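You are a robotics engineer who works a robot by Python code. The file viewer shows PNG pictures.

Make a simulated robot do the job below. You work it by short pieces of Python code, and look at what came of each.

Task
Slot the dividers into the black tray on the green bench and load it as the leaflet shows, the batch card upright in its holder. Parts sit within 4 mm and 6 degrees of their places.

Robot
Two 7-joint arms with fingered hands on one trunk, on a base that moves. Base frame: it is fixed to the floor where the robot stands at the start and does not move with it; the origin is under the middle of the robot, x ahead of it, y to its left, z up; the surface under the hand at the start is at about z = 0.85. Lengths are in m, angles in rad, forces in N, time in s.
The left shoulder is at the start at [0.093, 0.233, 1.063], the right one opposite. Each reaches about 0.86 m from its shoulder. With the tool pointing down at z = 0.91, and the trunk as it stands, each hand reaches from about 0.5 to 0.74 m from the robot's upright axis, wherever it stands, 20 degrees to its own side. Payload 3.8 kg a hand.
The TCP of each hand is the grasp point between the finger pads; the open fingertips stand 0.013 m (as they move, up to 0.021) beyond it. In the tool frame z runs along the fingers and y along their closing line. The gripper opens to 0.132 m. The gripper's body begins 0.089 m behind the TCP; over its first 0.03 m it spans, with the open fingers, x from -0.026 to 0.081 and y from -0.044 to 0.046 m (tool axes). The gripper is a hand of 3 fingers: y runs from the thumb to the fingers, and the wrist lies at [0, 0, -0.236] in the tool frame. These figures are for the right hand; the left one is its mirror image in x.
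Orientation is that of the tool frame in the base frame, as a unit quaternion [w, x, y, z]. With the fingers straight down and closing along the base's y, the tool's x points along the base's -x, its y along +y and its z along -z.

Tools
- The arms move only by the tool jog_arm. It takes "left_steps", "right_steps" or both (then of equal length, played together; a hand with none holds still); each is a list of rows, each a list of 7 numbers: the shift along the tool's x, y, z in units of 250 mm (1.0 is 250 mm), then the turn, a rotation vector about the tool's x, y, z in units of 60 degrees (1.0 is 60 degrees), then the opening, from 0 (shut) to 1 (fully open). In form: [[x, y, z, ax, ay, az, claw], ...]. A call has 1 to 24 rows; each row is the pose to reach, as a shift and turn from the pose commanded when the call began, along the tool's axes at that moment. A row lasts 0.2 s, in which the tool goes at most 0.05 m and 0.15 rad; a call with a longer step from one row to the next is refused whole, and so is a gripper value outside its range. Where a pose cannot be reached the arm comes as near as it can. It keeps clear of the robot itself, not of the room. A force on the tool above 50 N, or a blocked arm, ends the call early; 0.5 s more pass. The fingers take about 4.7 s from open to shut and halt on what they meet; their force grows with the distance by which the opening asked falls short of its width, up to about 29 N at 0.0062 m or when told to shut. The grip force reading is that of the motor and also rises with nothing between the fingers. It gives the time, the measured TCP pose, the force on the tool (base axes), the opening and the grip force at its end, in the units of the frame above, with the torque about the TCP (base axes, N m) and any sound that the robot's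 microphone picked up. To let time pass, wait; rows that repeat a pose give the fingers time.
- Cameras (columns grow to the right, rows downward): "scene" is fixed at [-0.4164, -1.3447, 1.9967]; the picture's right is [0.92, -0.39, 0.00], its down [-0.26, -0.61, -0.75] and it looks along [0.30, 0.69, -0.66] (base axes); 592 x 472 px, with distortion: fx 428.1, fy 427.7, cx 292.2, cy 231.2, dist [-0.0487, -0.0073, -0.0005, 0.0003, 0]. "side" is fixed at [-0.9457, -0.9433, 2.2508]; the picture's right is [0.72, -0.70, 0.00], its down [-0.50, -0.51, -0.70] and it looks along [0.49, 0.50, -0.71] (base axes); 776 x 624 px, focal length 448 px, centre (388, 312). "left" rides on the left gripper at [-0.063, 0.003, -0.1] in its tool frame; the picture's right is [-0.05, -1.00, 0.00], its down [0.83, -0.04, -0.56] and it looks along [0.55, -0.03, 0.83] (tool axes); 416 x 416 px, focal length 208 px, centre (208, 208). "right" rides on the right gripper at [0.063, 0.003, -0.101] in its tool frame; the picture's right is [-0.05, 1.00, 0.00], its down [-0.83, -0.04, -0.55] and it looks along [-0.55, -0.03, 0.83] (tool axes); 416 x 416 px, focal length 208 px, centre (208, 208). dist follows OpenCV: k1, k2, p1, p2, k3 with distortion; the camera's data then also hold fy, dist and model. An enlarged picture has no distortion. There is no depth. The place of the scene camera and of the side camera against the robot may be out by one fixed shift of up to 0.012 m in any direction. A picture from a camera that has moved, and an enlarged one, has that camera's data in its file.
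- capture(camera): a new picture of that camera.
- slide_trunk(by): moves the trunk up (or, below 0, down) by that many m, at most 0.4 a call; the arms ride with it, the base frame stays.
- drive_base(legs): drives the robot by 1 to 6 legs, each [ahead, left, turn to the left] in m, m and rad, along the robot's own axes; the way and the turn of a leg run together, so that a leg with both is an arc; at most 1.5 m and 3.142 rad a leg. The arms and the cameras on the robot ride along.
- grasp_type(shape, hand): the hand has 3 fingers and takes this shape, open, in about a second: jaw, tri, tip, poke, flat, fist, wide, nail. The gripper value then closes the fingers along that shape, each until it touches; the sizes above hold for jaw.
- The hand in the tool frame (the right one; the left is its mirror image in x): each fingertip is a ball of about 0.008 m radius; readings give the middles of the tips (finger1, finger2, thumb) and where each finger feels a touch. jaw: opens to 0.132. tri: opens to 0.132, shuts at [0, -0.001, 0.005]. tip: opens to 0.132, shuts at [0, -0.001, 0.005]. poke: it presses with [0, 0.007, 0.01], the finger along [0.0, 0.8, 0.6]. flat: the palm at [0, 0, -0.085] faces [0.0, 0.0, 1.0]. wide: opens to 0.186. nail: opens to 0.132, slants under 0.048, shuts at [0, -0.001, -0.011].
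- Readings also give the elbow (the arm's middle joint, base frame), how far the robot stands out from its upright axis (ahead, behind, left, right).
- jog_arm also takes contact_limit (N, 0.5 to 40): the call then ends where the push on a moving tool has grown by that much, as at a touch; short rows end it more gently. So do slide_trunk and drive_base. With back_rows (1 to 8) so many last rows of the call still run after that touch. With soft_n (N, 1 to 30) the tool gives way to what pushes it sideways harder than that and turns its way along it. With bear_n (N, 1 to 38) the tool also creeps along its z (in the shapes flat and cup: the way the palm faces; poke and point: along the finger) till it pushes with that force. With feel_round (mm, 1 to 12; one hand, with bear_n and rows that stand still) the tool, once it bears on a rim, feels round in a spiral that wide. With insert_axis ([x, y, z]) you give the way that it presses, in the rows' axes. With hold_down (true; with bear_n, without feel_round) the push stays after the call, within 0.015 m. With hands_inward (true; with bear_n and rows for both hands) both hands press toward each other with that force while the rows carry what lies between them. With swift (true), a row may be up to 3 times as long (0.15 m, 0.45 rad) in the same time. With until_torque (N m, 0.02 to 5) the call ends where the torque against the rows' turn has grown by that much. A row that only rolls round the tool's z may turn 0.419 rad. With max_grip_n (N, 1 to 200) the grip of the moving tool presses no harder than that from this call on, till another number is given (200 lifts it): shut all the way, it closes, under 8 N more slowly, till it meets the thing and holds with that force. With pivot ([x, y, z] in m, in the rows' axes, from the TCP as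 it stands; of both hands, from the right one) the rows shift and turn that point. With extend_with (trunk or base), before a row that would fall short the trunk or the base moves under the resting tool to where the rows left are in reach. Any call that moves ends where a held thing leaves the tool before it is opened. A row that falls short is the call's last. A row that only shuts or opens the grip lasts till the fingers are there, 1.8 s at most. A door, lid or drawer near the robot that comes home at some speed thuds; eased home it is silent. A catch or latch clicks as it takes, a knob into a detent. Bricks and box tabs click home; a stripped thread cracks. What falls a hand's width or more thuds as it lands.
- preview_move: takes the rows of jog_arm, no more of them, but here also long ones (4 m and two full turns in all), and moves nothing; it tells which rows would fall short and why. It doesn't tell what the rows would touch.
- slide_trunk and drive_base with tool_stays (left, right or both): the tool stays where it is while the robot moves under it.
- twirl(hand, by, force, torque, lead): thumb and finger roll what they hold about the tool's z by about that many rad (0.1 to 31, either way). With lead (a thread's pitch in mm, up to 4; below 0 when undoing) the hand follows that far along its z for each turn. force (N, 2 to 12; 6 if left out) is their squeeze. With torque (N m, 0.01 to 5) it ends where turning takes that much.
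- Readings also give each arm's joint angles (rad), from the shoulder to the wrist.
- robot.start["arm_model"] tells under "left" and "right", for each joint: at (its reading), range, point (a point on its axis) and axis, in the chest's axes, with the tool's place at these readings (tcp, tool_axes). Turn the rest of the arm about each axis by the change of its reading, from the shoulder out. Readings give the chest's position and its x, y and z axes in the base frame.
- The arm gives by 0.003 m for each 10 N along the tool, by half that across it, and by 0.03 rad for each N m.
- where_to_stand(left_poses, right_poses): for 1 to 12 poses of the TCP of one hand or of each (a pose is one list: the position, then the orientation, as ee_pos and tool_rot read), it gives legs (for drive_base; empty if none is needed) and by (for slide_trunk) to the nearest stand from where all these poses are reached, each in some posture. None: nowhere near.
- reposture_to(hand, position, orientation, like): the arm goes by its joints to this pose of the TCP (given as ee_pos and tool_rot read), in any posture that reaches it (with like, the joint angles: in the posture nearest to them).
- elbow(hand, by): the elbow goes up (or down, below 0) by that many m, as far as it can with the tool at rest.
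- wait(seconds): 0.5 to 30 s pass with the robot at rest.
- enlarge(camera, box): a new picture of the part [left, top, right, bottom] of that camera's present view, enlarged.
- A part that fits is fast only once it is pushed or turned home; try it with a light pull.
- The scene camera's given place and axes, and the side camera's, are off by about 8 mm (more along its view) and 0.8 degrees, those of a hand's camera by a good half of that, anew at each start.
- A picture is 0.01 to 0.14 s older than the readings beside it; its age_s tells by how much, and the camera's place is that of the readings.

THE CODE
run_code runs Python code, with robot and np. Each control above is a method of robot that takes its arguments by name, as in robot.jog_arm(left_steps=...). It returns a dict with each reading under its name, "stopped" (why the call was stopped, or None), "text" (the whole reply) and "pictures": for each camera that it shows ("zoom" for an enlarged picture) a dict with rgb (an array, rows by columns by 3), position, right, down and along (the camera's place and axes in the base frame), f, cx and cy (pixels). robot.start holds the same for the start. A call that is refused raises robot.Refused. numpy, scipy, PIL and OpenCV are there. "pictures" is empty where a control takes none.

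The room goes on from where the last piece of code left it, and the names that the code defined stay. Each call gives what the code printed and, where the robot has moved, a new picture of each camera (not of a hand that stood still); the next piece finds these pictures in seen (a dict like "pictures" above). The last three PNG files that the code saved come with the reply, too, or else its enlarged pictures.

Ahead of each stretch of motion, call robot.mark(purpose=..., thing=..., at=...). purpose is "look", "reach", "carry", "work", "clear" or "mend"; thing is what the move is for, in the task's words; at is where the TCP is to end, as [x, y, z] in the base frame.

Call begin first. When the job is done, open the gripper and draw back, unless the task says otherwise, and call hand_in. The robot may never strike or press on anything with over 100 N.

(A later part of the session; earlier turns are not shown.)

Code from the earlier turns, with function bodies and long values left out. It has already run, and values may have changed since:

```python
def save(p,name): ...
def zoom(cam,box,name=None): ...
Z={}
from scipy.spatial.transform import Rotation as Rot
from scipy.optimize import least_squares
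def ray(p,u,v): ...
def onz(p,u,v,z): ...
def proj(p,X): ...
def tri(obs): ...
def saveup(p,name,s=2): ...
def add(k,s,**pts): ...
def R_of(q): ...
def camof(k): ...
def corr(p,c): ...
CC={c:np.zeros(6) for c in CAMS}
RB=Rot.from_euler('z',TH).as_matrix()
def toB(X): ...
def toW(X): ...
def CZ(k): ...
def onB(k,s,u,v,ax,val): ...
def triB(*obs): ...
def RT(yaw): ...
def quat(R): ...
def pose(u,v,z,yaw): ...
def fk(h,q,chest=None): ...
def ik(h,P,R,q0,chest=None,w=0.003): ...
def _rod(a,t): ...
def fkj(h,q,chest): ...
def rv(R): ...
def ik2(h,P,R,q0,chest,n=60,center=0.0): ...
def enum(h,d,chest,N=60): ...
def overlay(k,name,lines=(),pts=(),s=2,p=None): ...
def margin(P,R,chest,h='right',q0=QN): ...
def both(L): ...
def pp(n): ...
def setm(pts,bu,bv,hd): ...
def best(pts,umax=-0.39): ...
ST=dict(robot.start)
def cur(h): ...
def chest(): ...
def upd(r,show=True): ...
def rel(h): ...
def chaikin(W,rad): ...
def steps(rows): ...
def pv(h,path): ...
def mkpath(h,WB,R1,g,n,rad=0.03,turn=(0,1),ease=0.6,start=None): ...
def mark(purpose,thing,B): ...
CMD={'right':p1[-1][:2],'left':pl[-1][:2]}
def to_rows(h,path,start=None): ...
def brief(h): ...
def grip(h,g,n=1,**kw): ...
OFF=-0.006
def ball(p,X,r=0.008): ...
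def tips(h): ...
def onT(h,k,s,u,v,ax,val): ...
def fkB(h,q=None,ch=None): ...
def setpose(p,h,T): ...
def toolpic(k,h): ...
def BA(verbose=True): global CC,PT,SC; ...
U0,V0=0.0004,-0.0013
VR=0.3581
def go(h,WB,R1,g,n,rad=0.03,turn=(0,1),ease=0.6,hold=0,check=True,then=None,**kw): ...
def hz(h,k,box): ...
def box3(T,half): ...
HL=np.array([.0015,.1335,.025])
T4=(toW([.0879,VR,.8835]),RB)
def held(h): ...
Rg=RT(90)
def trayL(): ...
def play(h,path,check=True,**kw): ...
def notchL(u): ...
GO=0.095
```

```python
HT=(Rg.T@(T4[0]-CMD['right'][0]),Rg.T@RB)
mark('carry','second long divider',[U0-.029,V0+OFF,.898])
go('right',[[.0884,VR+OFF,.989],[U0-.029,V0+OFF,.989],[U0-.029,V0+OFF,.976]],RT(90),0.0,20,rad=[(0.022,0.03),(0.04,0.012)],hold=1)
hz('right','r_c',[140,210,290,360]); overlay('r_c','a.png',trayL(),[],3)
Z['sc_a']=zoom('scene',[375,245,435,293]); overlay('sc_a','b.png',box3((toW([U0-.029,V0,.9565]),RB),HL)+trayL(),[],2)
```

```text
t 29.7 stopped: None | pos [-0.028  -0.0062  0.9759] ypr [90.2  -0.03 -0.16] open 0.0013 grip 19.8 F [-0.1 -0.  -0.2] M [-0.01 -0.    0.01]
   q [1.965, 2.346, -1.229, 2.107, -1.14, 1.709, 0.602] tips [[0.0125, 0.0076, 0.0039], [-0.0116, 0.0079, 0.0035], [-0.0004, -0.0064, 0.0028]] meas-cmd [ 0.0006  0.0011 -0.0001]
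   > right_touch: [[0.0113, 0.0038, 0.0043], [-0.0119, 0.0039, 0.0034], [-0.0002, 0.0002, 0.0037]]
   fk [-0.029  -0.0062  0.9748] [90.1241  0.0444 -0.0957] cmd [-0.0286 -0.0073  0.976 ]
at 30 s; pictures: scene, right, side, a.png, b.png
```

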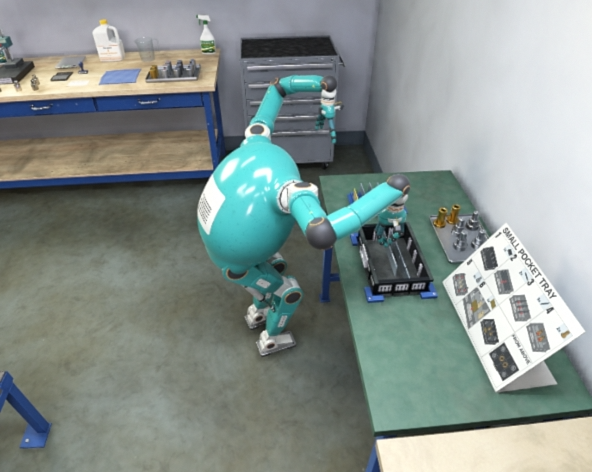

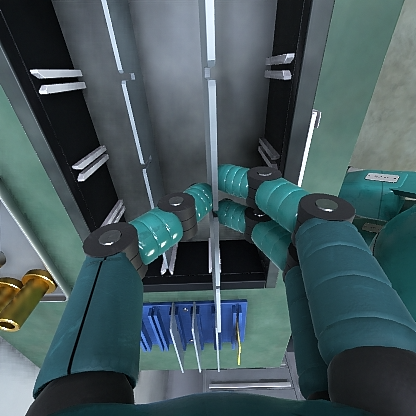

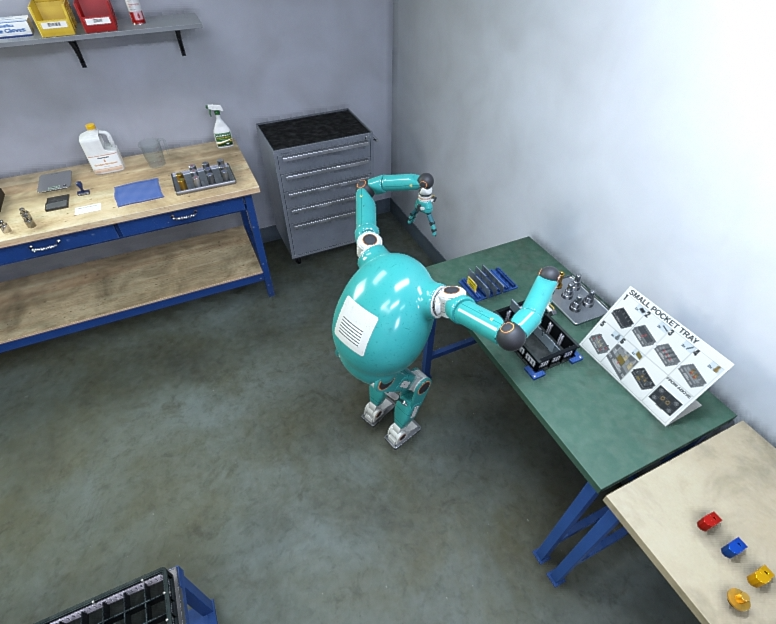

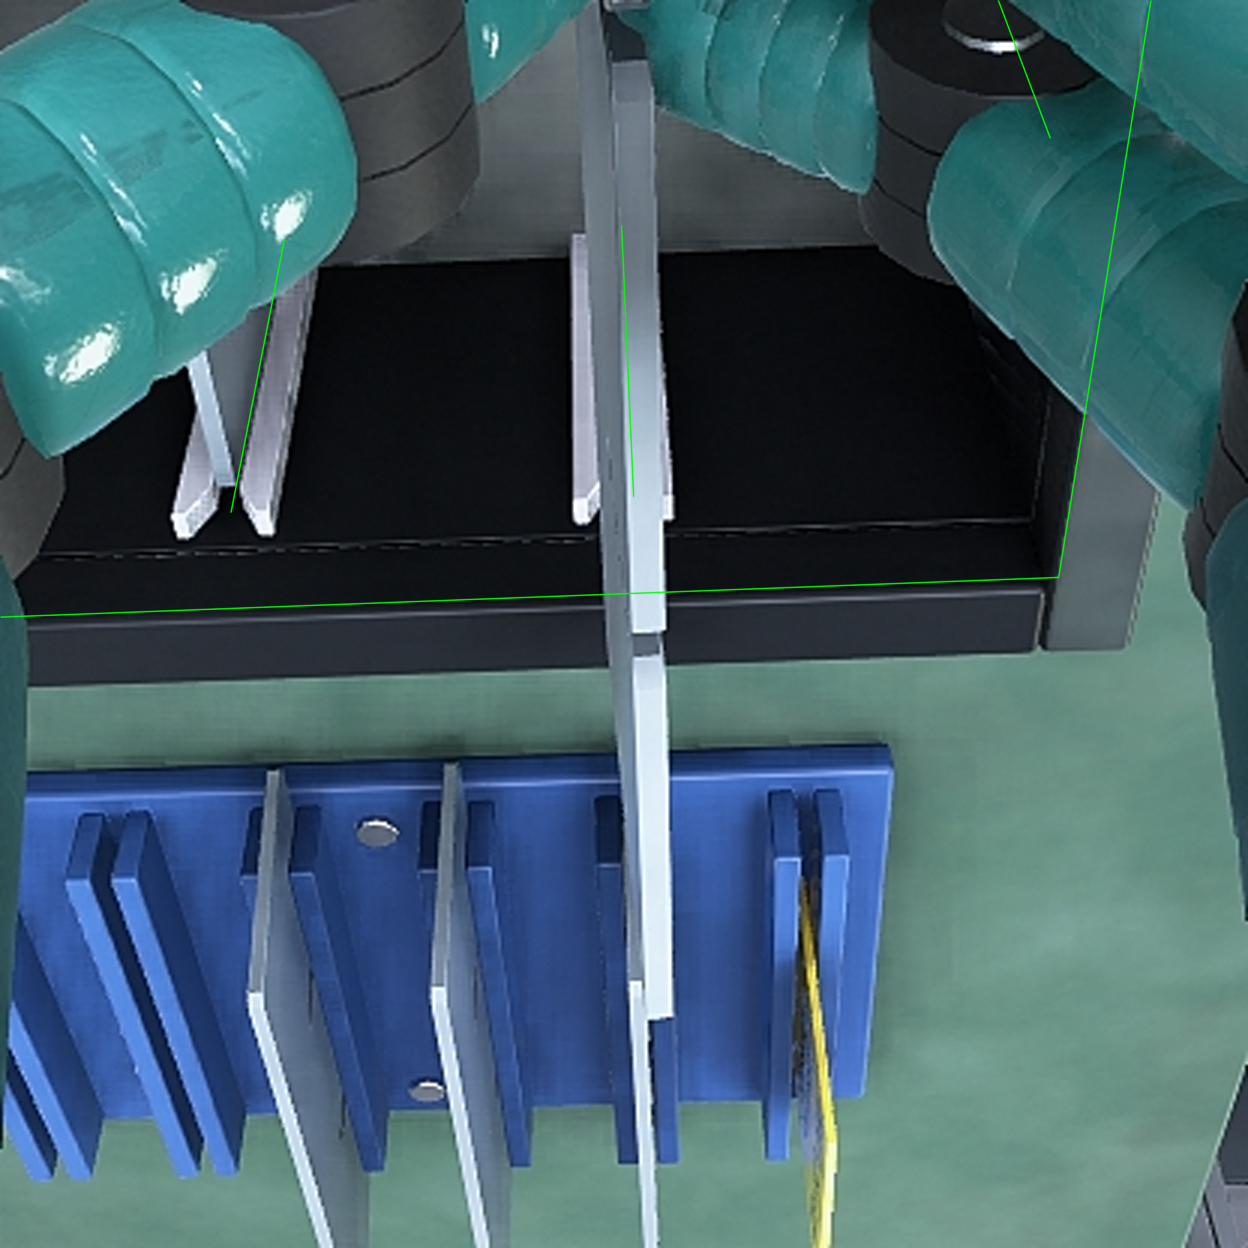

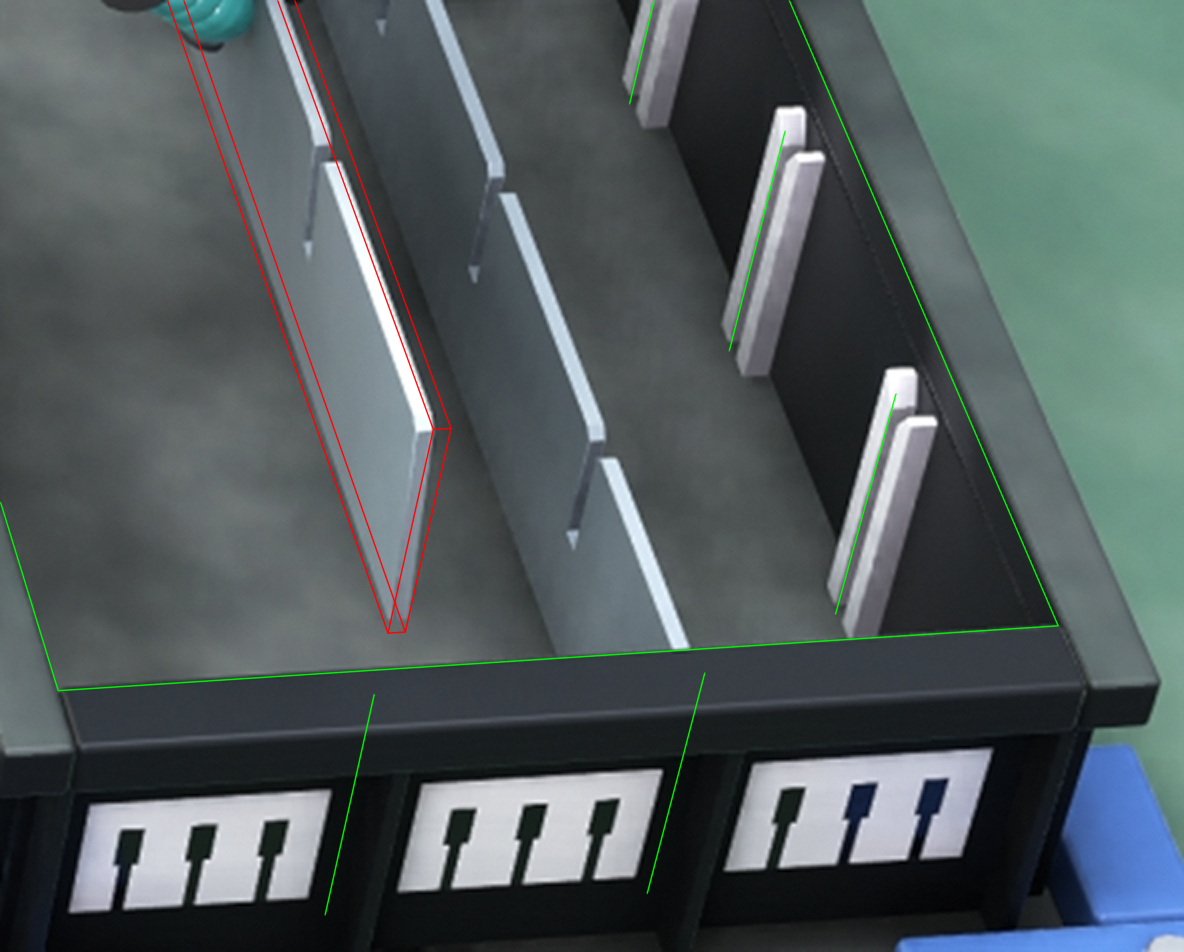

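```python
v=V0+OFF-.0002
go('right',[[U0-.0297,v,.969],[U0-.0295,v,.946],[U0-.0277,v,.8955]],RT(90.35),0.0,17,rad=0.003,ease=0.3,turn=(0,.2),contact_limit=5)
Z['sc_a']=zoom('scene',[355,215,445,293]); overlay('sc_a','c.png',box3((toW([U0-.029,V0,.879]),RB),HL),[],2)
hz('right','r_c',[70,0,370,300]); overlay('r_c','a.png',notchL(.029)+notchL(-.029)+trayL(),[],3)
```

```text
t 34.0 stopped: stopped in row 17 (right hand): the force on the tool changed by as much as was asked; the commanded pose now lies on the row's line, as far along as the tool got | pos [-0.0286 -0.0056  0.8981] ypr [90.61  0.   -0.  ] open 0.0013 grip 20.4 F [ 1.3 -0.3  1.7] M [ 0.01  0.06 -0.01]
   q [1.892, 2.361, -1.424, 2.203, -1.255, 1.454, 0.59] tips [[0.0125, 0.0076, 0.0039], [-0.0116, 0.0079, 0.0035], [-0.0004, -0.0064, 0.0028]] meas-cmd [-0.0012  0.0019  0.0007]
   > right_touch: [[0.0118, 0.0035, 0.0041], [-0.011, 0.0023, 0.0044], [0.0, 0.0001, 0.0028]]
   > stopped in row 17 (right hand): the force on the tool changed by as much as was asked; the commanded pose now lies on the row's line, as far along as the tool got
   fk [-0.0289 -0.0071  0.8966] [90.6159 -0.026  -0.1403] cmd [-0.0274 -0.0075  0.8974]
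at 34 s; pictures: scene, right, side, c.png, a.png
```

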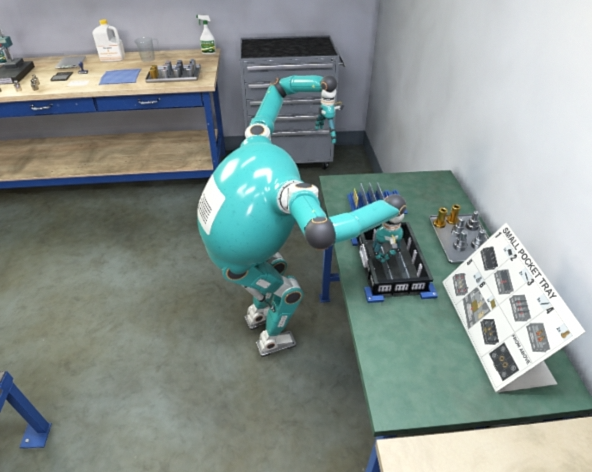

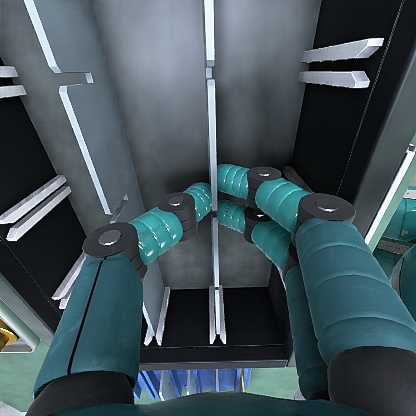

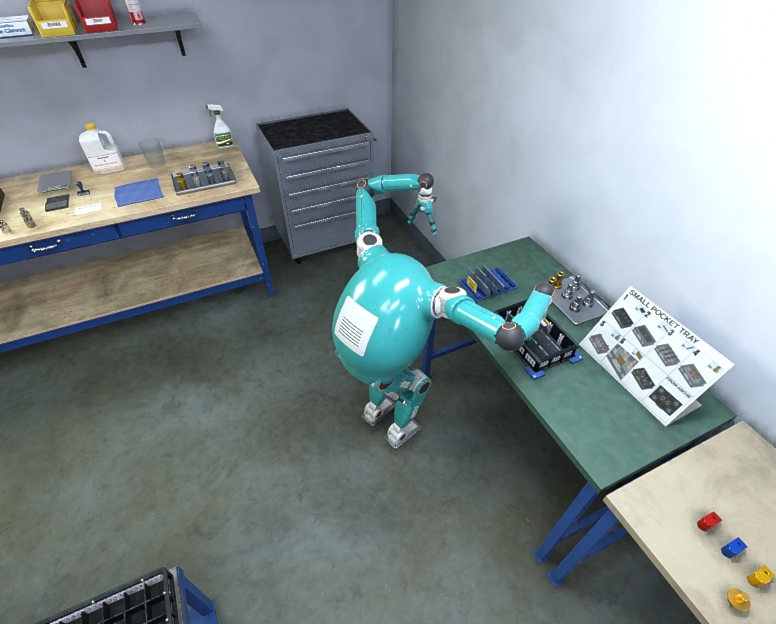

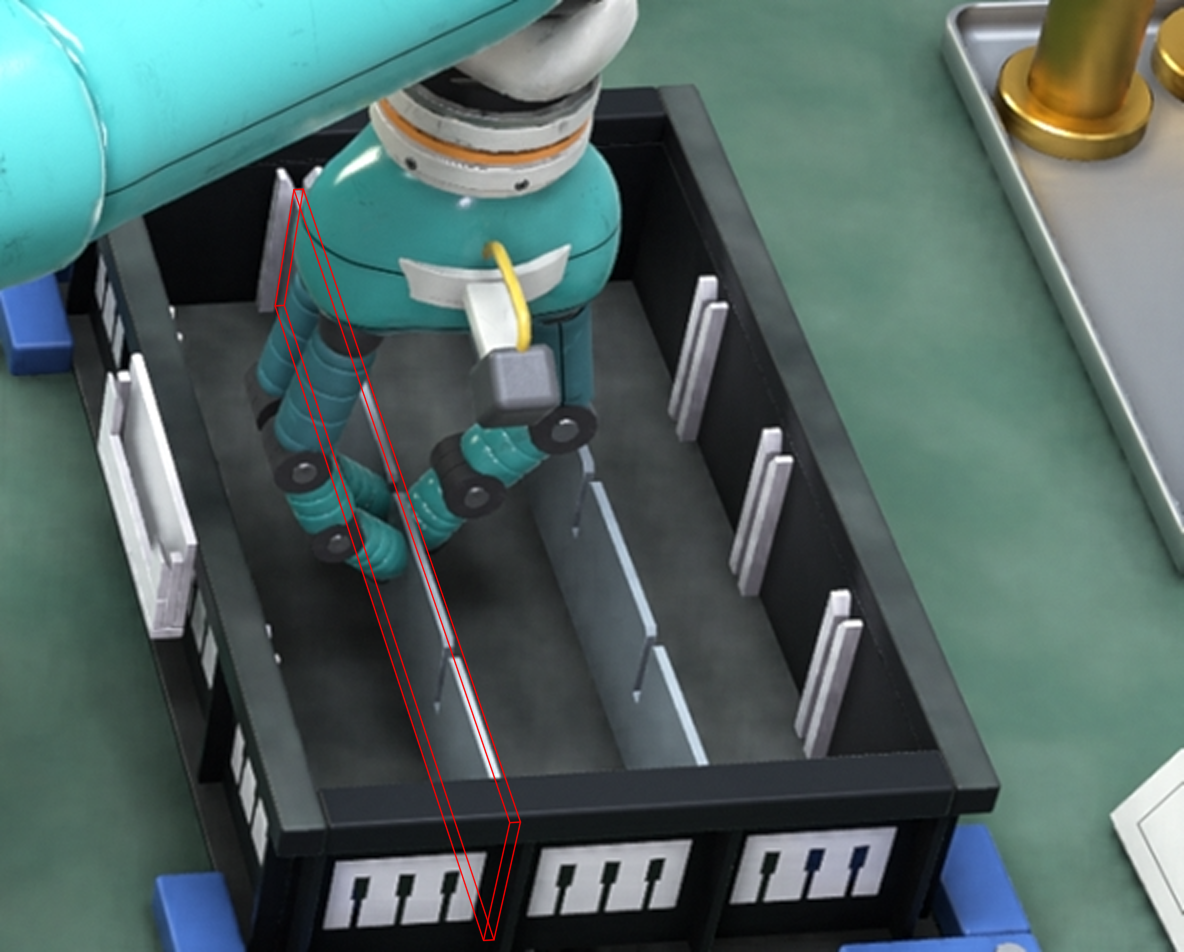

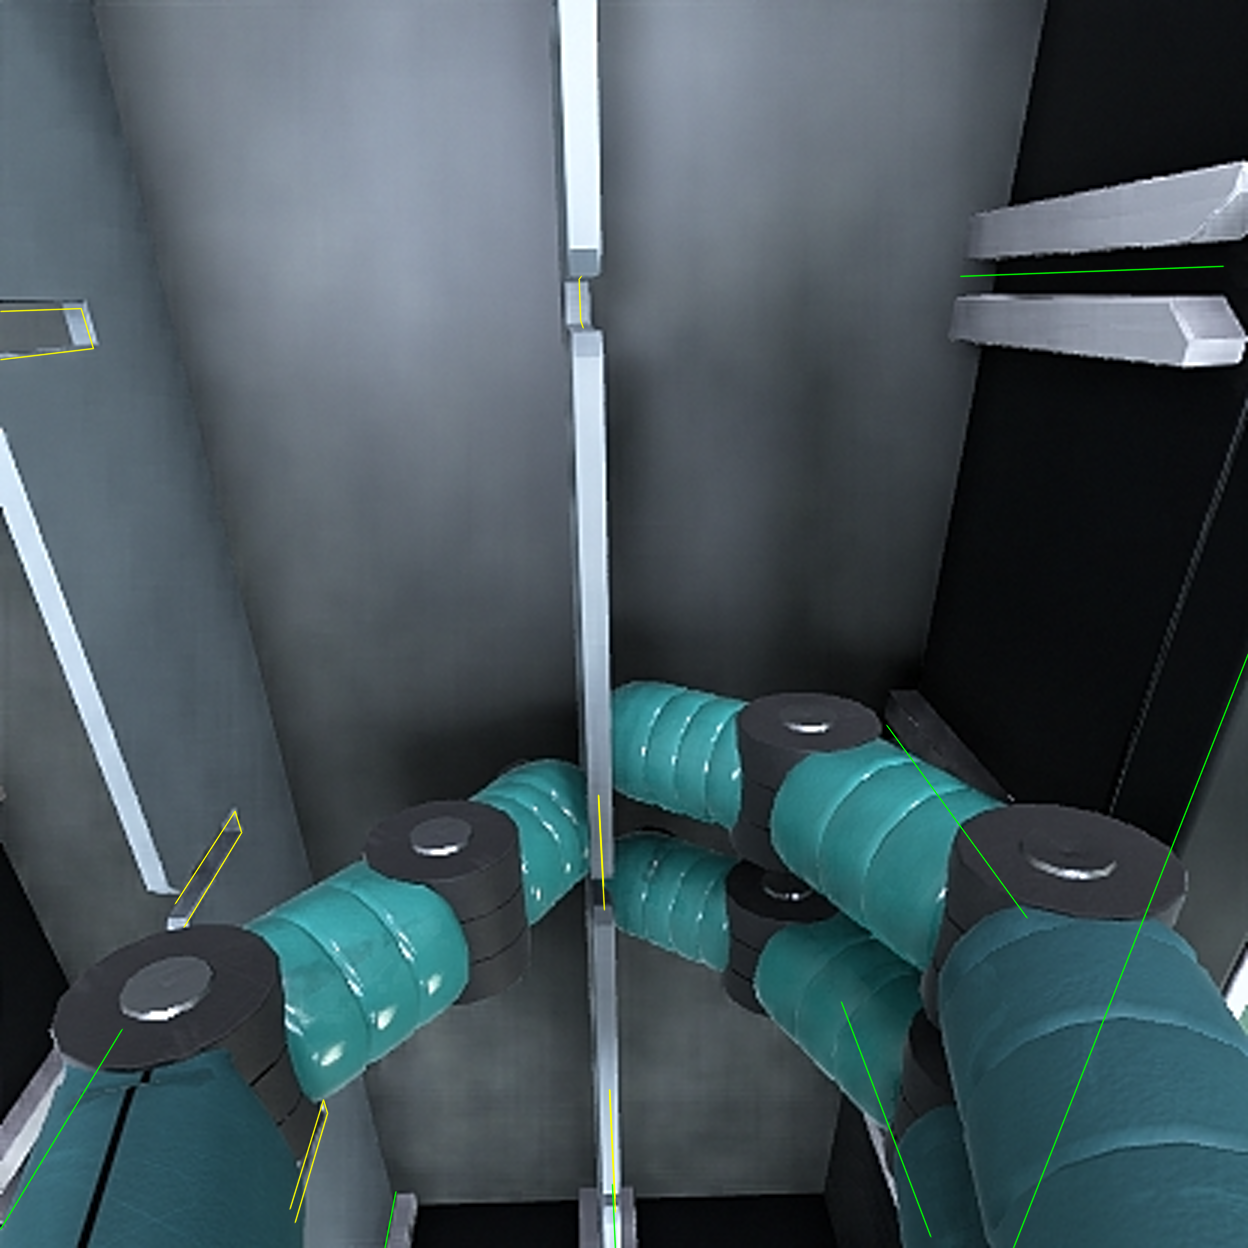

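```python
HS=np.array([.0015,.0857,.025])
def fetch(name,prev,u,n,du=0.0,z=.903,turn=(0.2,0.85)):
    c=toB(CMD['right'][0])
    mark('clear',prev,[c[0],c[1],.95])
    grip('right',GO)
    mark('reach',name,[u,VR,z])
    go('right',[[c[0],c[1],.958],[u+du,VR,.958],[u+du,VR,.922]],RT(90),GO,n,rad=[(0.03,0.05),(0.06,0.025)],turn=turn)
fetch('first short divider','second long divider',.0508,17)
T3=(toW([.050,.3582,.8835]),RB)
hz('right','r_c',[100,0,416,316]); overlay('r_c','a.png',box3(T3,HS),[],3)
```

```text
t 35.5 stopped: None | pos [-0.0285 -0.0055  0.8978] ypr [90.61  0.   -0.  ] open 0.0118 grip 0.1 F [ 0.6  0.3 -0.1] M [-0.03 -0.01  0.03]
   q [1.892, 2.361, -1.424, 2.204, -1.255, 1.452, 0.59] tips [[0.0121, 0.0133, 0.0046], [-0.0117, 0.0144, 0.005], [-0.0001, -0.0147, 0.0043]] meas-cmd [-0.0012  0.002   0.0004]
   > left_mean force: [-0.09, 0.14, 0.14]
   > right_mean force: [-0.14, -0.29, 0.48]
t 39.4 stopped: None | pos [0.0496 0.3584 0.9226] ypr [90.13  0.03  0.16] open 0.0124 grip 0.0 F [-0.6  0.3 -0.7] M [-0.    0.01  0.01]
   q [2.056, 1.169, -1.197, 1.833, -1.356, 1.686, 1.482] tips [[0.0121, 0.0133, 0.0046], [-0.0117, 0.0144, 0.005], [-0.0001, -0.0147, 0.0043]] meas-cmd [-0.0012  0.0003  0.0006]
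   fk [0.0493 0.3593 0.9217] [90.1444  0.0858  0.235 ] cmd [0.0508 0.3581 0.922 ]
at 39 s; pictures: scene, right, side, a.png
```

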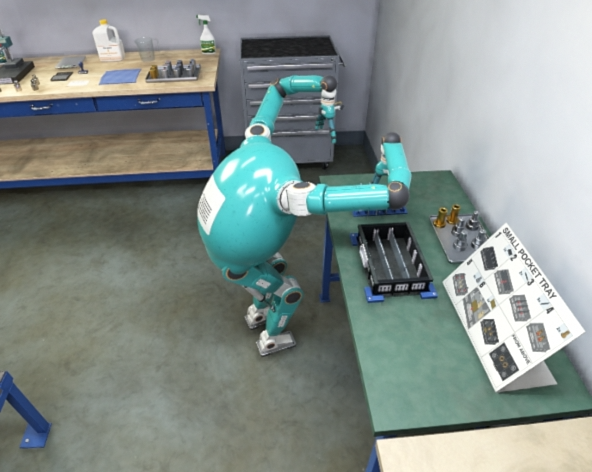

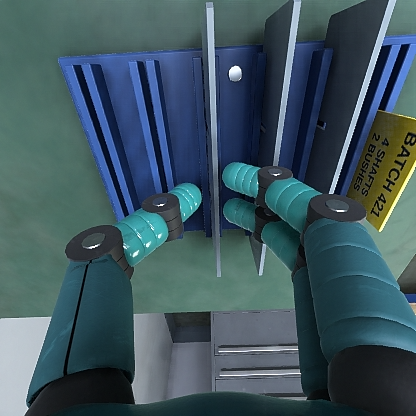

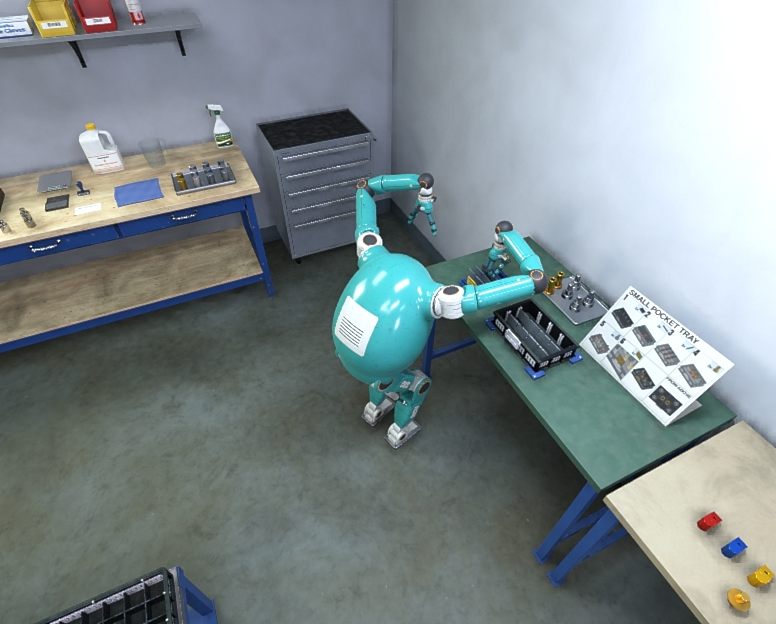

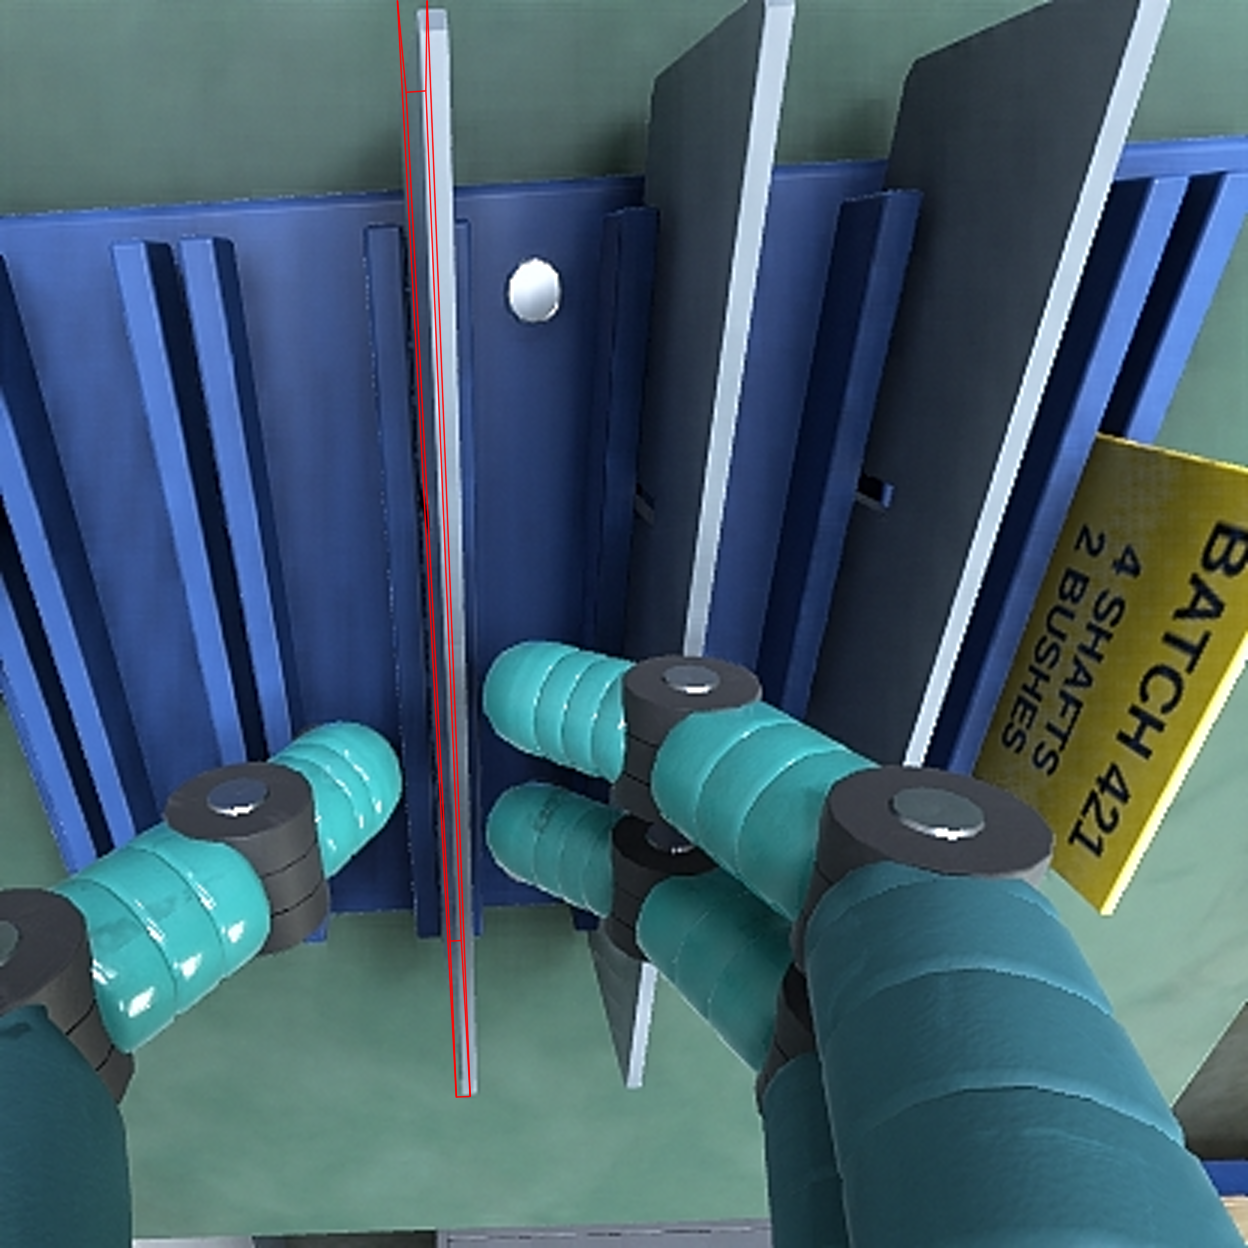

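```python
print('ends',onB('r_c',3,432,10,2,.9065),onB('r_c',3,433,29,2,.9082),onB('r_c',3,468,1092,2,.9082))
go('right',[[.0500,VR,.912],[.0508,VR,.903]],RT(90),GO,3,rad=0.005,then=0.0)
assert ST['right_finger_force']>15
def carry_short(name,vs,n):
    c=toB(CMD['right'][0])
    mark('carry',name,[U0,V0+vs,.898])
    go('right',[[c[0],c[1],.989],[U0+.0003,V0+vs-.0005,.989],[U0+.0003,V0+vs-.0005,.976]],RT(0),0.0,n,rad=[(0.022,0.03),(0.04,0.012)],turn=(.27,.93),hold=1)
def look_short(vs):
    T=(toW([U0,V0+vs,toB(CMD['right'][0])[2]-.0195]),RB@Rot.from_euler('z',90,degrees=True).as_matrix())
    L=box3(T,HS)+[([toW([U0+u,V0+vs,T[0][2]-.025]),toW([U0+u,V0+vs,T[0][2]])],(255,255,0)) for u in(-.029,.029)]
    hz('right','r_c',[60,0,370,310]); overlay('r_c','a.png',notchL(.029)+notchL(-.029)+trayL(),[],3)
    c=proj(corr(robot.start['pictures']['scene'],CC['sc']),T[0])
    Z['sc_a']=zoom('scene',[int(c[0]-36),int(c[1]-26),int(c[0]+36),int(c[1]+32)]); overlay('sc_a','b.png',L+trayL(),[],2)
carry_short('first short divider',-.0675,22); look_short(-.0675)
```

```text
ends [0.048  0.2731 0.9065] [0.048  0.2748 0.9082] [0.0489 0.4428 0.9082]
t 41.4 stopped: None | pos [0.0507 0.3597 0.9035] ypr [90.13  0.19  0.13] open 0.0 grip 20.0 F [-0.5 -0.1 -0.1] M [0.03 0.04 0.  ]
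   q [2.023, 1.168, -1.208, 1.847, -1.386, 1.656, 1.484] tips [[0.0122, 0.0068, 0.0051], [-0.0124, 0.0068, 0.0049], [0.0004, -0.0075, 0.0035]] meas-cmd [-0.0001  0.0016  0.0005]
   > right_touch: [[0.0121, 0.0011, 0.0048], [-0.012, 0.0007, 0.0043], [0.0004, -0.0028, 0.0027]]
   fk [0.0503 0.3589 0.9035] [90.0964  0.0317  0.2098] cmd [0.0508 0.3581 0.903 ]
t 46.2 stopped: None | pos [ 0.0004 -0.0703  0.9756] ypr [0.24 0.26 0.19] open 0.0 grip 20.2 F [-0.2  0.3  0.2] M [-0.02  0.02  0.01]
   q [1.939, 2.337, -1.293, 1.88, -1.196, 1.717, 1.939] tips [[0.0122, 0.0068, 0.0051], [-0.0124, 0.0068, 0.0049], [0.0004, -0.0075, 0.0035]] meas-cmd [-0.0003 -0.001  -0.0004]
   > right_touch: [[0.0101, 0.001, 0.0063], [-0.0117, 0.0019, 0.0039], [0.0, -0.0014, 0.0035]]
   fk [ 0.0001 -0.0689  0.9751] [0.2421 0.2745 0.1363] cmd [ 0.0007 -0.0693  0.976 ]
at 46 s; pictures: scene, right, side, a.png, b.png
```

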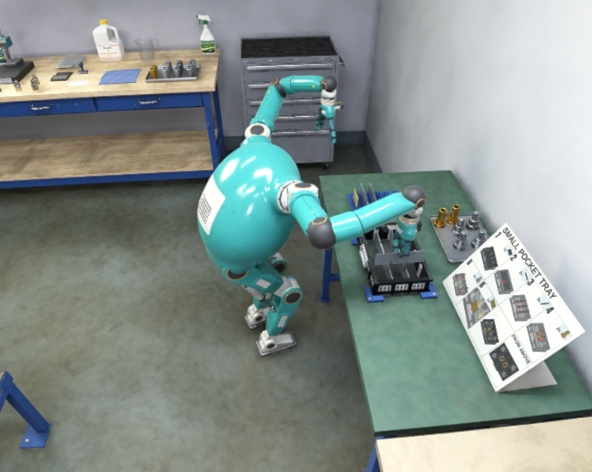

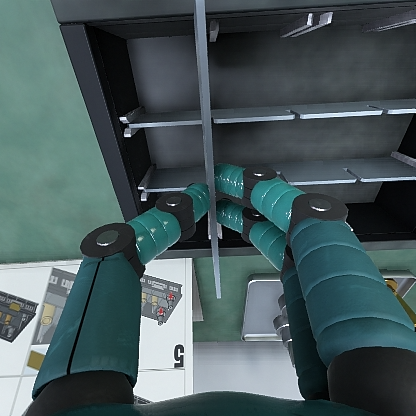

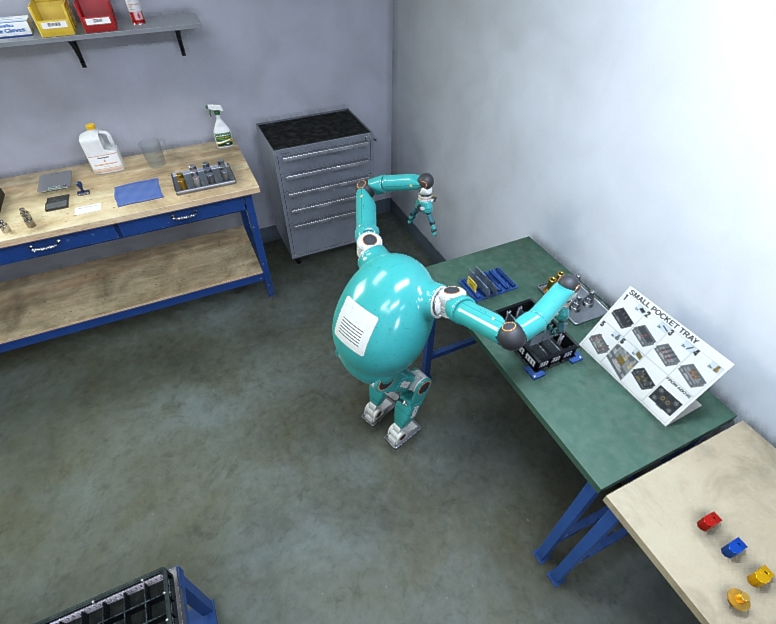

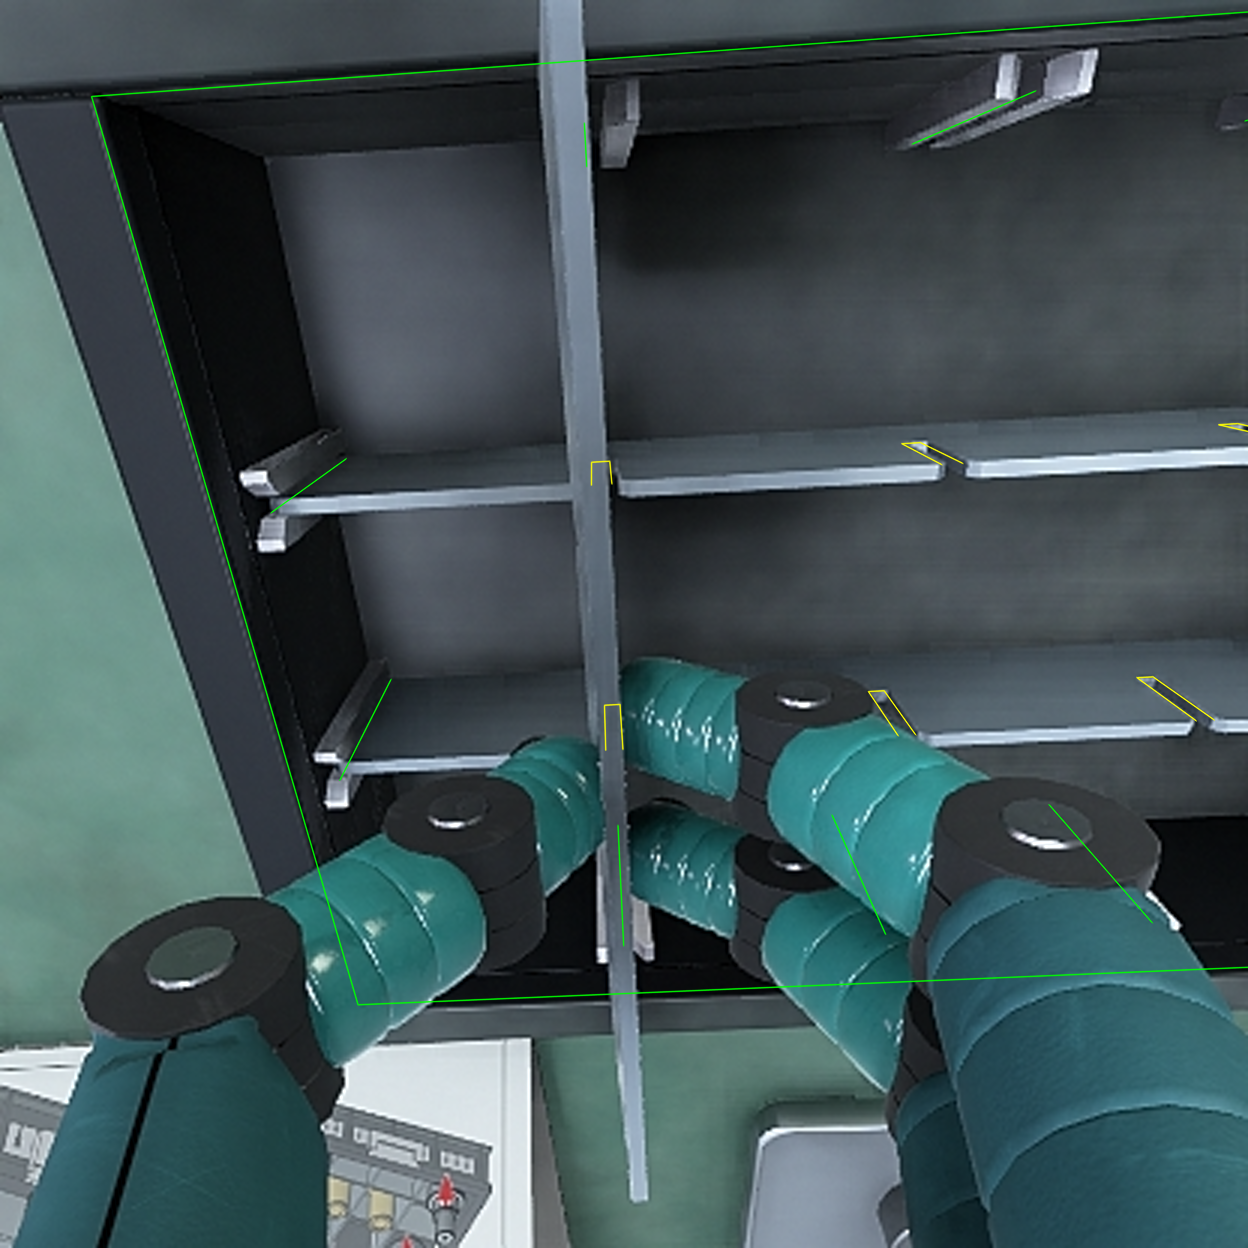

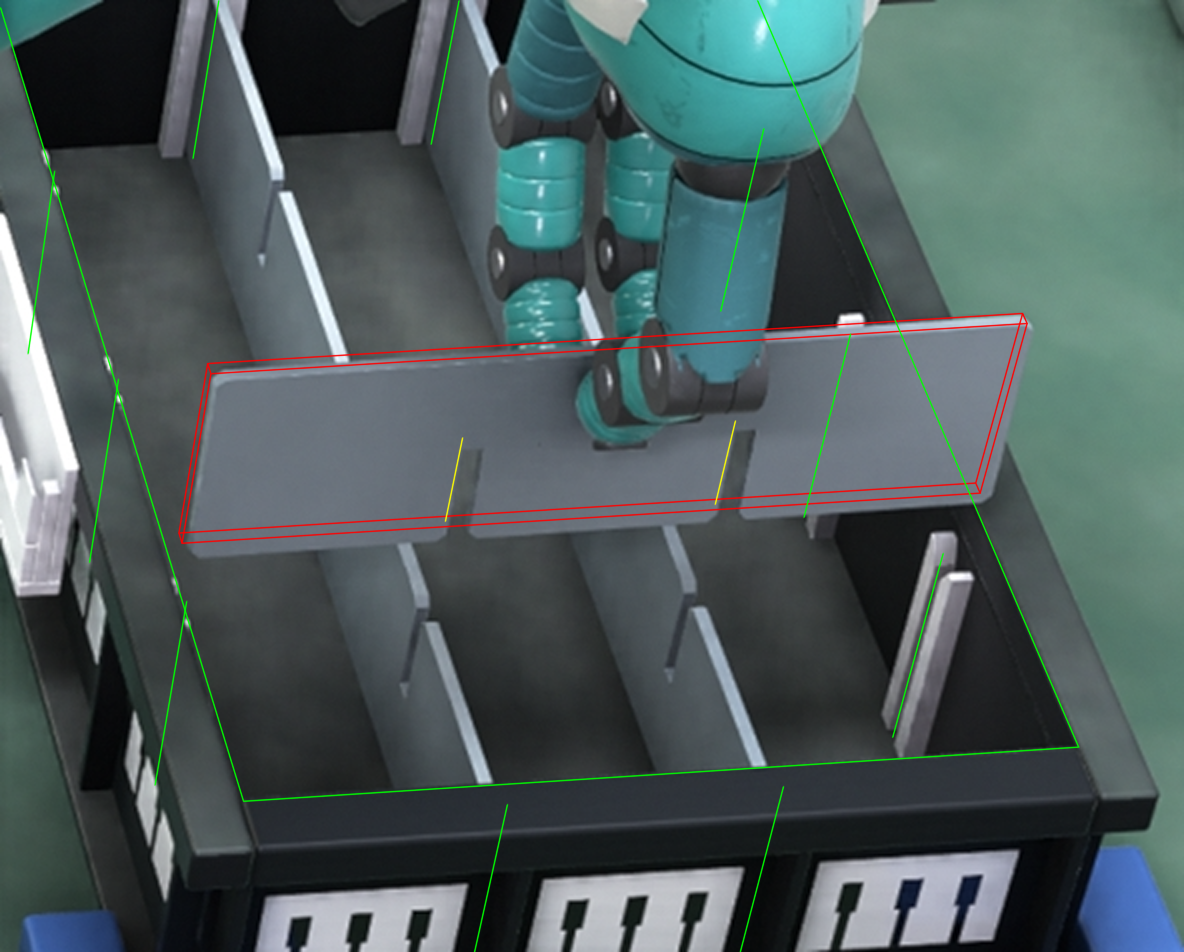

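```python
hz('right','r_e',[160,0,260,100]); hz('right','r_f',[165,205,265,305])
def stretch(k):
    a=np.asarray(Z[k]['rgb']).astype(float); lo,hi=np.percentile(a,[1,99.5]); Z[k]['rgb']=np.clip((a-lo)/(hi-lo)*255,0,255)
def fitplate(obs,T,verbose=True):
    def mk(x): return (T[0]+RB@x[:3],RB@Rot.from_rotvec(x[3:]).as_matrix()@RB.T@T[1])
    def res(x):
        P,R=mk(x); r=[]
        for k,s,uvs,A,B in obs:
            p=CZ(k); a=P+R@np.array(A); d=R@(np.array(B)-np.array(A))
            for uv in uvs:
                o,w=ray(p,uv[0]/s,uv[1]/s); n=np.cross(w,d); r.append((a-o)@n/np.linalg.norm(n)/0.0003)
        return np.array(r+list(x[:3]/0.003)+list(x[3:]/0.08))
    s=least_squares(res,np.zeros(6),x_scale=.001)
    if verbose: print('d mm',s.x[:3]*1000,'deg',np.degrees(s.x[3:]),'res',np.round(s.fun[:-6]*.3,2))
    return mk(s.x)
def ex(y,z): return [0,y,z],[1,y,z]
def ez(x,y): return [x,y,0],[x,y,1]
t=.0015
obs=[('r_c',3,[(545,150),(567,400),(583,650),(610,990)],*ex(-t,-.025)),('r_c',3,[(583,30),(604,400),(648,1195)],*ex(t,.025)),
('r_c',3,[(640,1200)],[.0842,0,.025],[.0842,1,.025]),
('sc_a',2,[(300,550),(650,525),(900,508)],*ex(-t,-.025)),('sc_a',2,[(1011,410)],*ez(.0857,-t)),('sc_a',2,[(463.5,490)],*ez(-.029,-t)),('sc_a',2,[(736.5,470)],*ez(.029,-t))]
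Tn=(toW([U0,V0-.0675,.9565]),RB)
Tf=fitplate(obs,Tn)
HS2=np.array([.0857,.0015,.025])
def plateL(T): return box3(T,HS2)+[([T[0]+T[1]@[u+a,-t,z] for a,z in[(-.0021,-.025),(-.0021,0),(.0021,0),(.0021,-.025)]],(255,255,0)) for u in(-.029,.029)]
stretch('r_e');stretch('r_f')
overlay('r_e','a.png',plateL(Tf)+trayL(),[],2);overlay('r_f','b.png',plateL(Tf)+trayL(),[],2);overlay('sc_a','c.png',plateL(Tf)+notchL(.029)+notchL(-.029),[],2)
```

```text
d mm [ 1.1307 -1.6546 -0.2112] deg [-3.3715 -0.2617  0.589 ] res [-0.07  0.37 -0.13  0.08 -0.17 -0.06  0.25 -0.45  0.03 -0.13 -0.43 -0.15  0.36  0.04]
at 46 s; pictures: a.png, b.png, c.png
```

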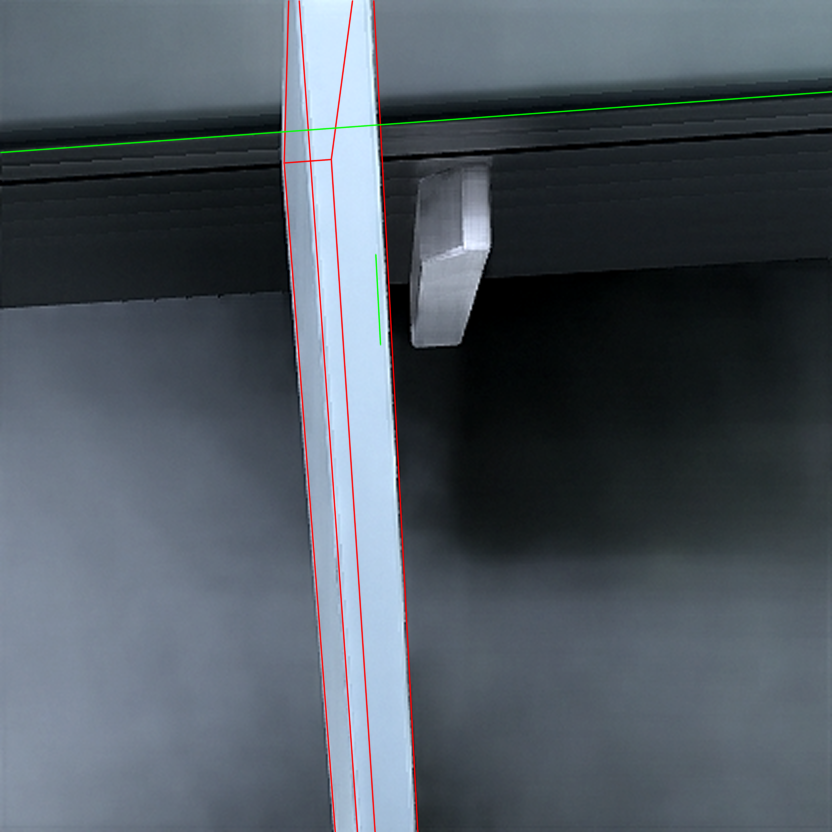

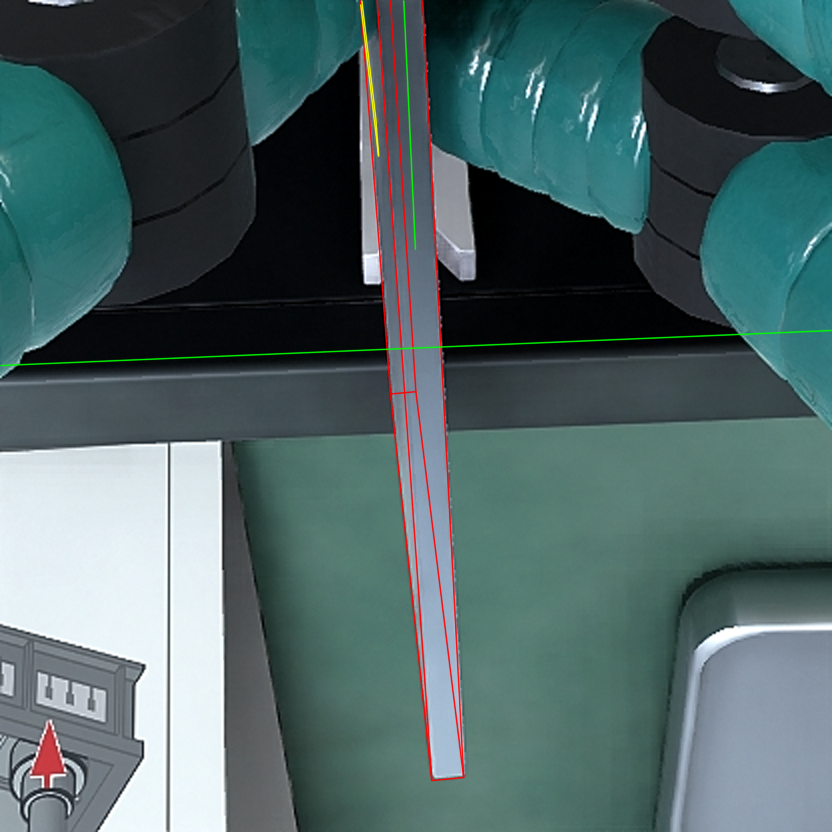

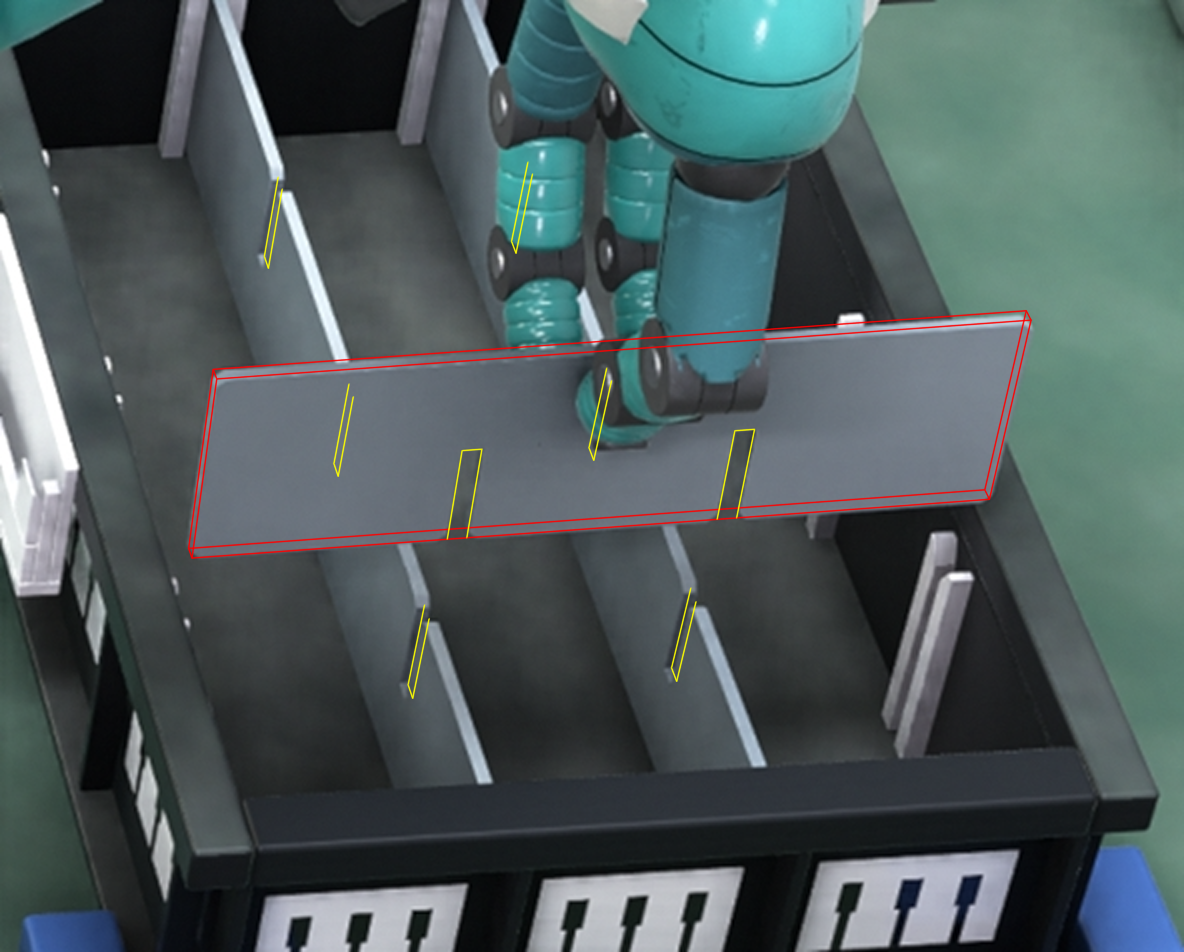

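```python
def insert_short(Tf,vs,du=-.0005,dv=.0004,lim=5):
    P,R=CMD['right']; D=RB@Tf[1].T; R1=D@R; off=(D@(P-Tf[0]))@RB
    c=np.array([U0+du,V0+vs+dv,0])+off
    print('hand target',c)
    a=mkpath('right',[c+[0,0,.9525]],R1,0.0,2,start=CMD['right'],ease=0)
    b=mkpath('right',[c+[0,0,.876]],R1,0.0,16,start=a[-1][:2],ease=0.3)
    return play('right',a+b,contact_limit=lim)
insert_short(Tf,-.0675)
def check_short(vs):
    T=(toW([U0,V0+vs,.879]),RB)
    Z['sc_a']=zoom('scene',[355,220,445,293]); overlay('sc_a','b.png',plateL(T)[:12],[],2)
    hz('right','r_c',[60,0,370,310]); overlay('r_c','a.png',[],[],3)
check_short(-.0675)
```

```text
hand target [-0.0008 -0.0684  0.0197]
t 50.8 stopped: stopped in row 18 (right hand): the force on the tool changed by as much as was asked; the commanded pose now lies on the row's line, as far along as the tool got | pos [-0.0003 -0.0672  0.899 ] ypr [-0.36  0.18  3.22] open 0.0 grip 20.0 F [0.4 0.3 1.2] M [-0.01  0.01 -0.04]
   q [1.904, 2.368, -1.515, 1.953, -1.213, 1.45, 1.902] tips [[0.0122, 0.0068, 0.0051], [-0.0124, 0.0068, 0.0049], [0.0004, -0.0075, 0.0035]] meas-cmd [0.0006 0.0012 0.0004]
   > right_touch: [[0.0114, 0.0005, 0.0051], [-0.0124, 0.0003, 0.0037], [0.0003, -0.002, 0.0041]]
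   > stopped in row 18 (right hand): the force on the tool changed by as much as was asked; the commanded pose now lies on the row's line, as far along as the tool got
   fk [-0.0012 -0.0679  0.8982] [-0.2489  0.0679  3.2059] cmd [-0.0008 -0.0684  0.8986]
at 51 s; pictures: scene, right, side, b.png, a.png
```

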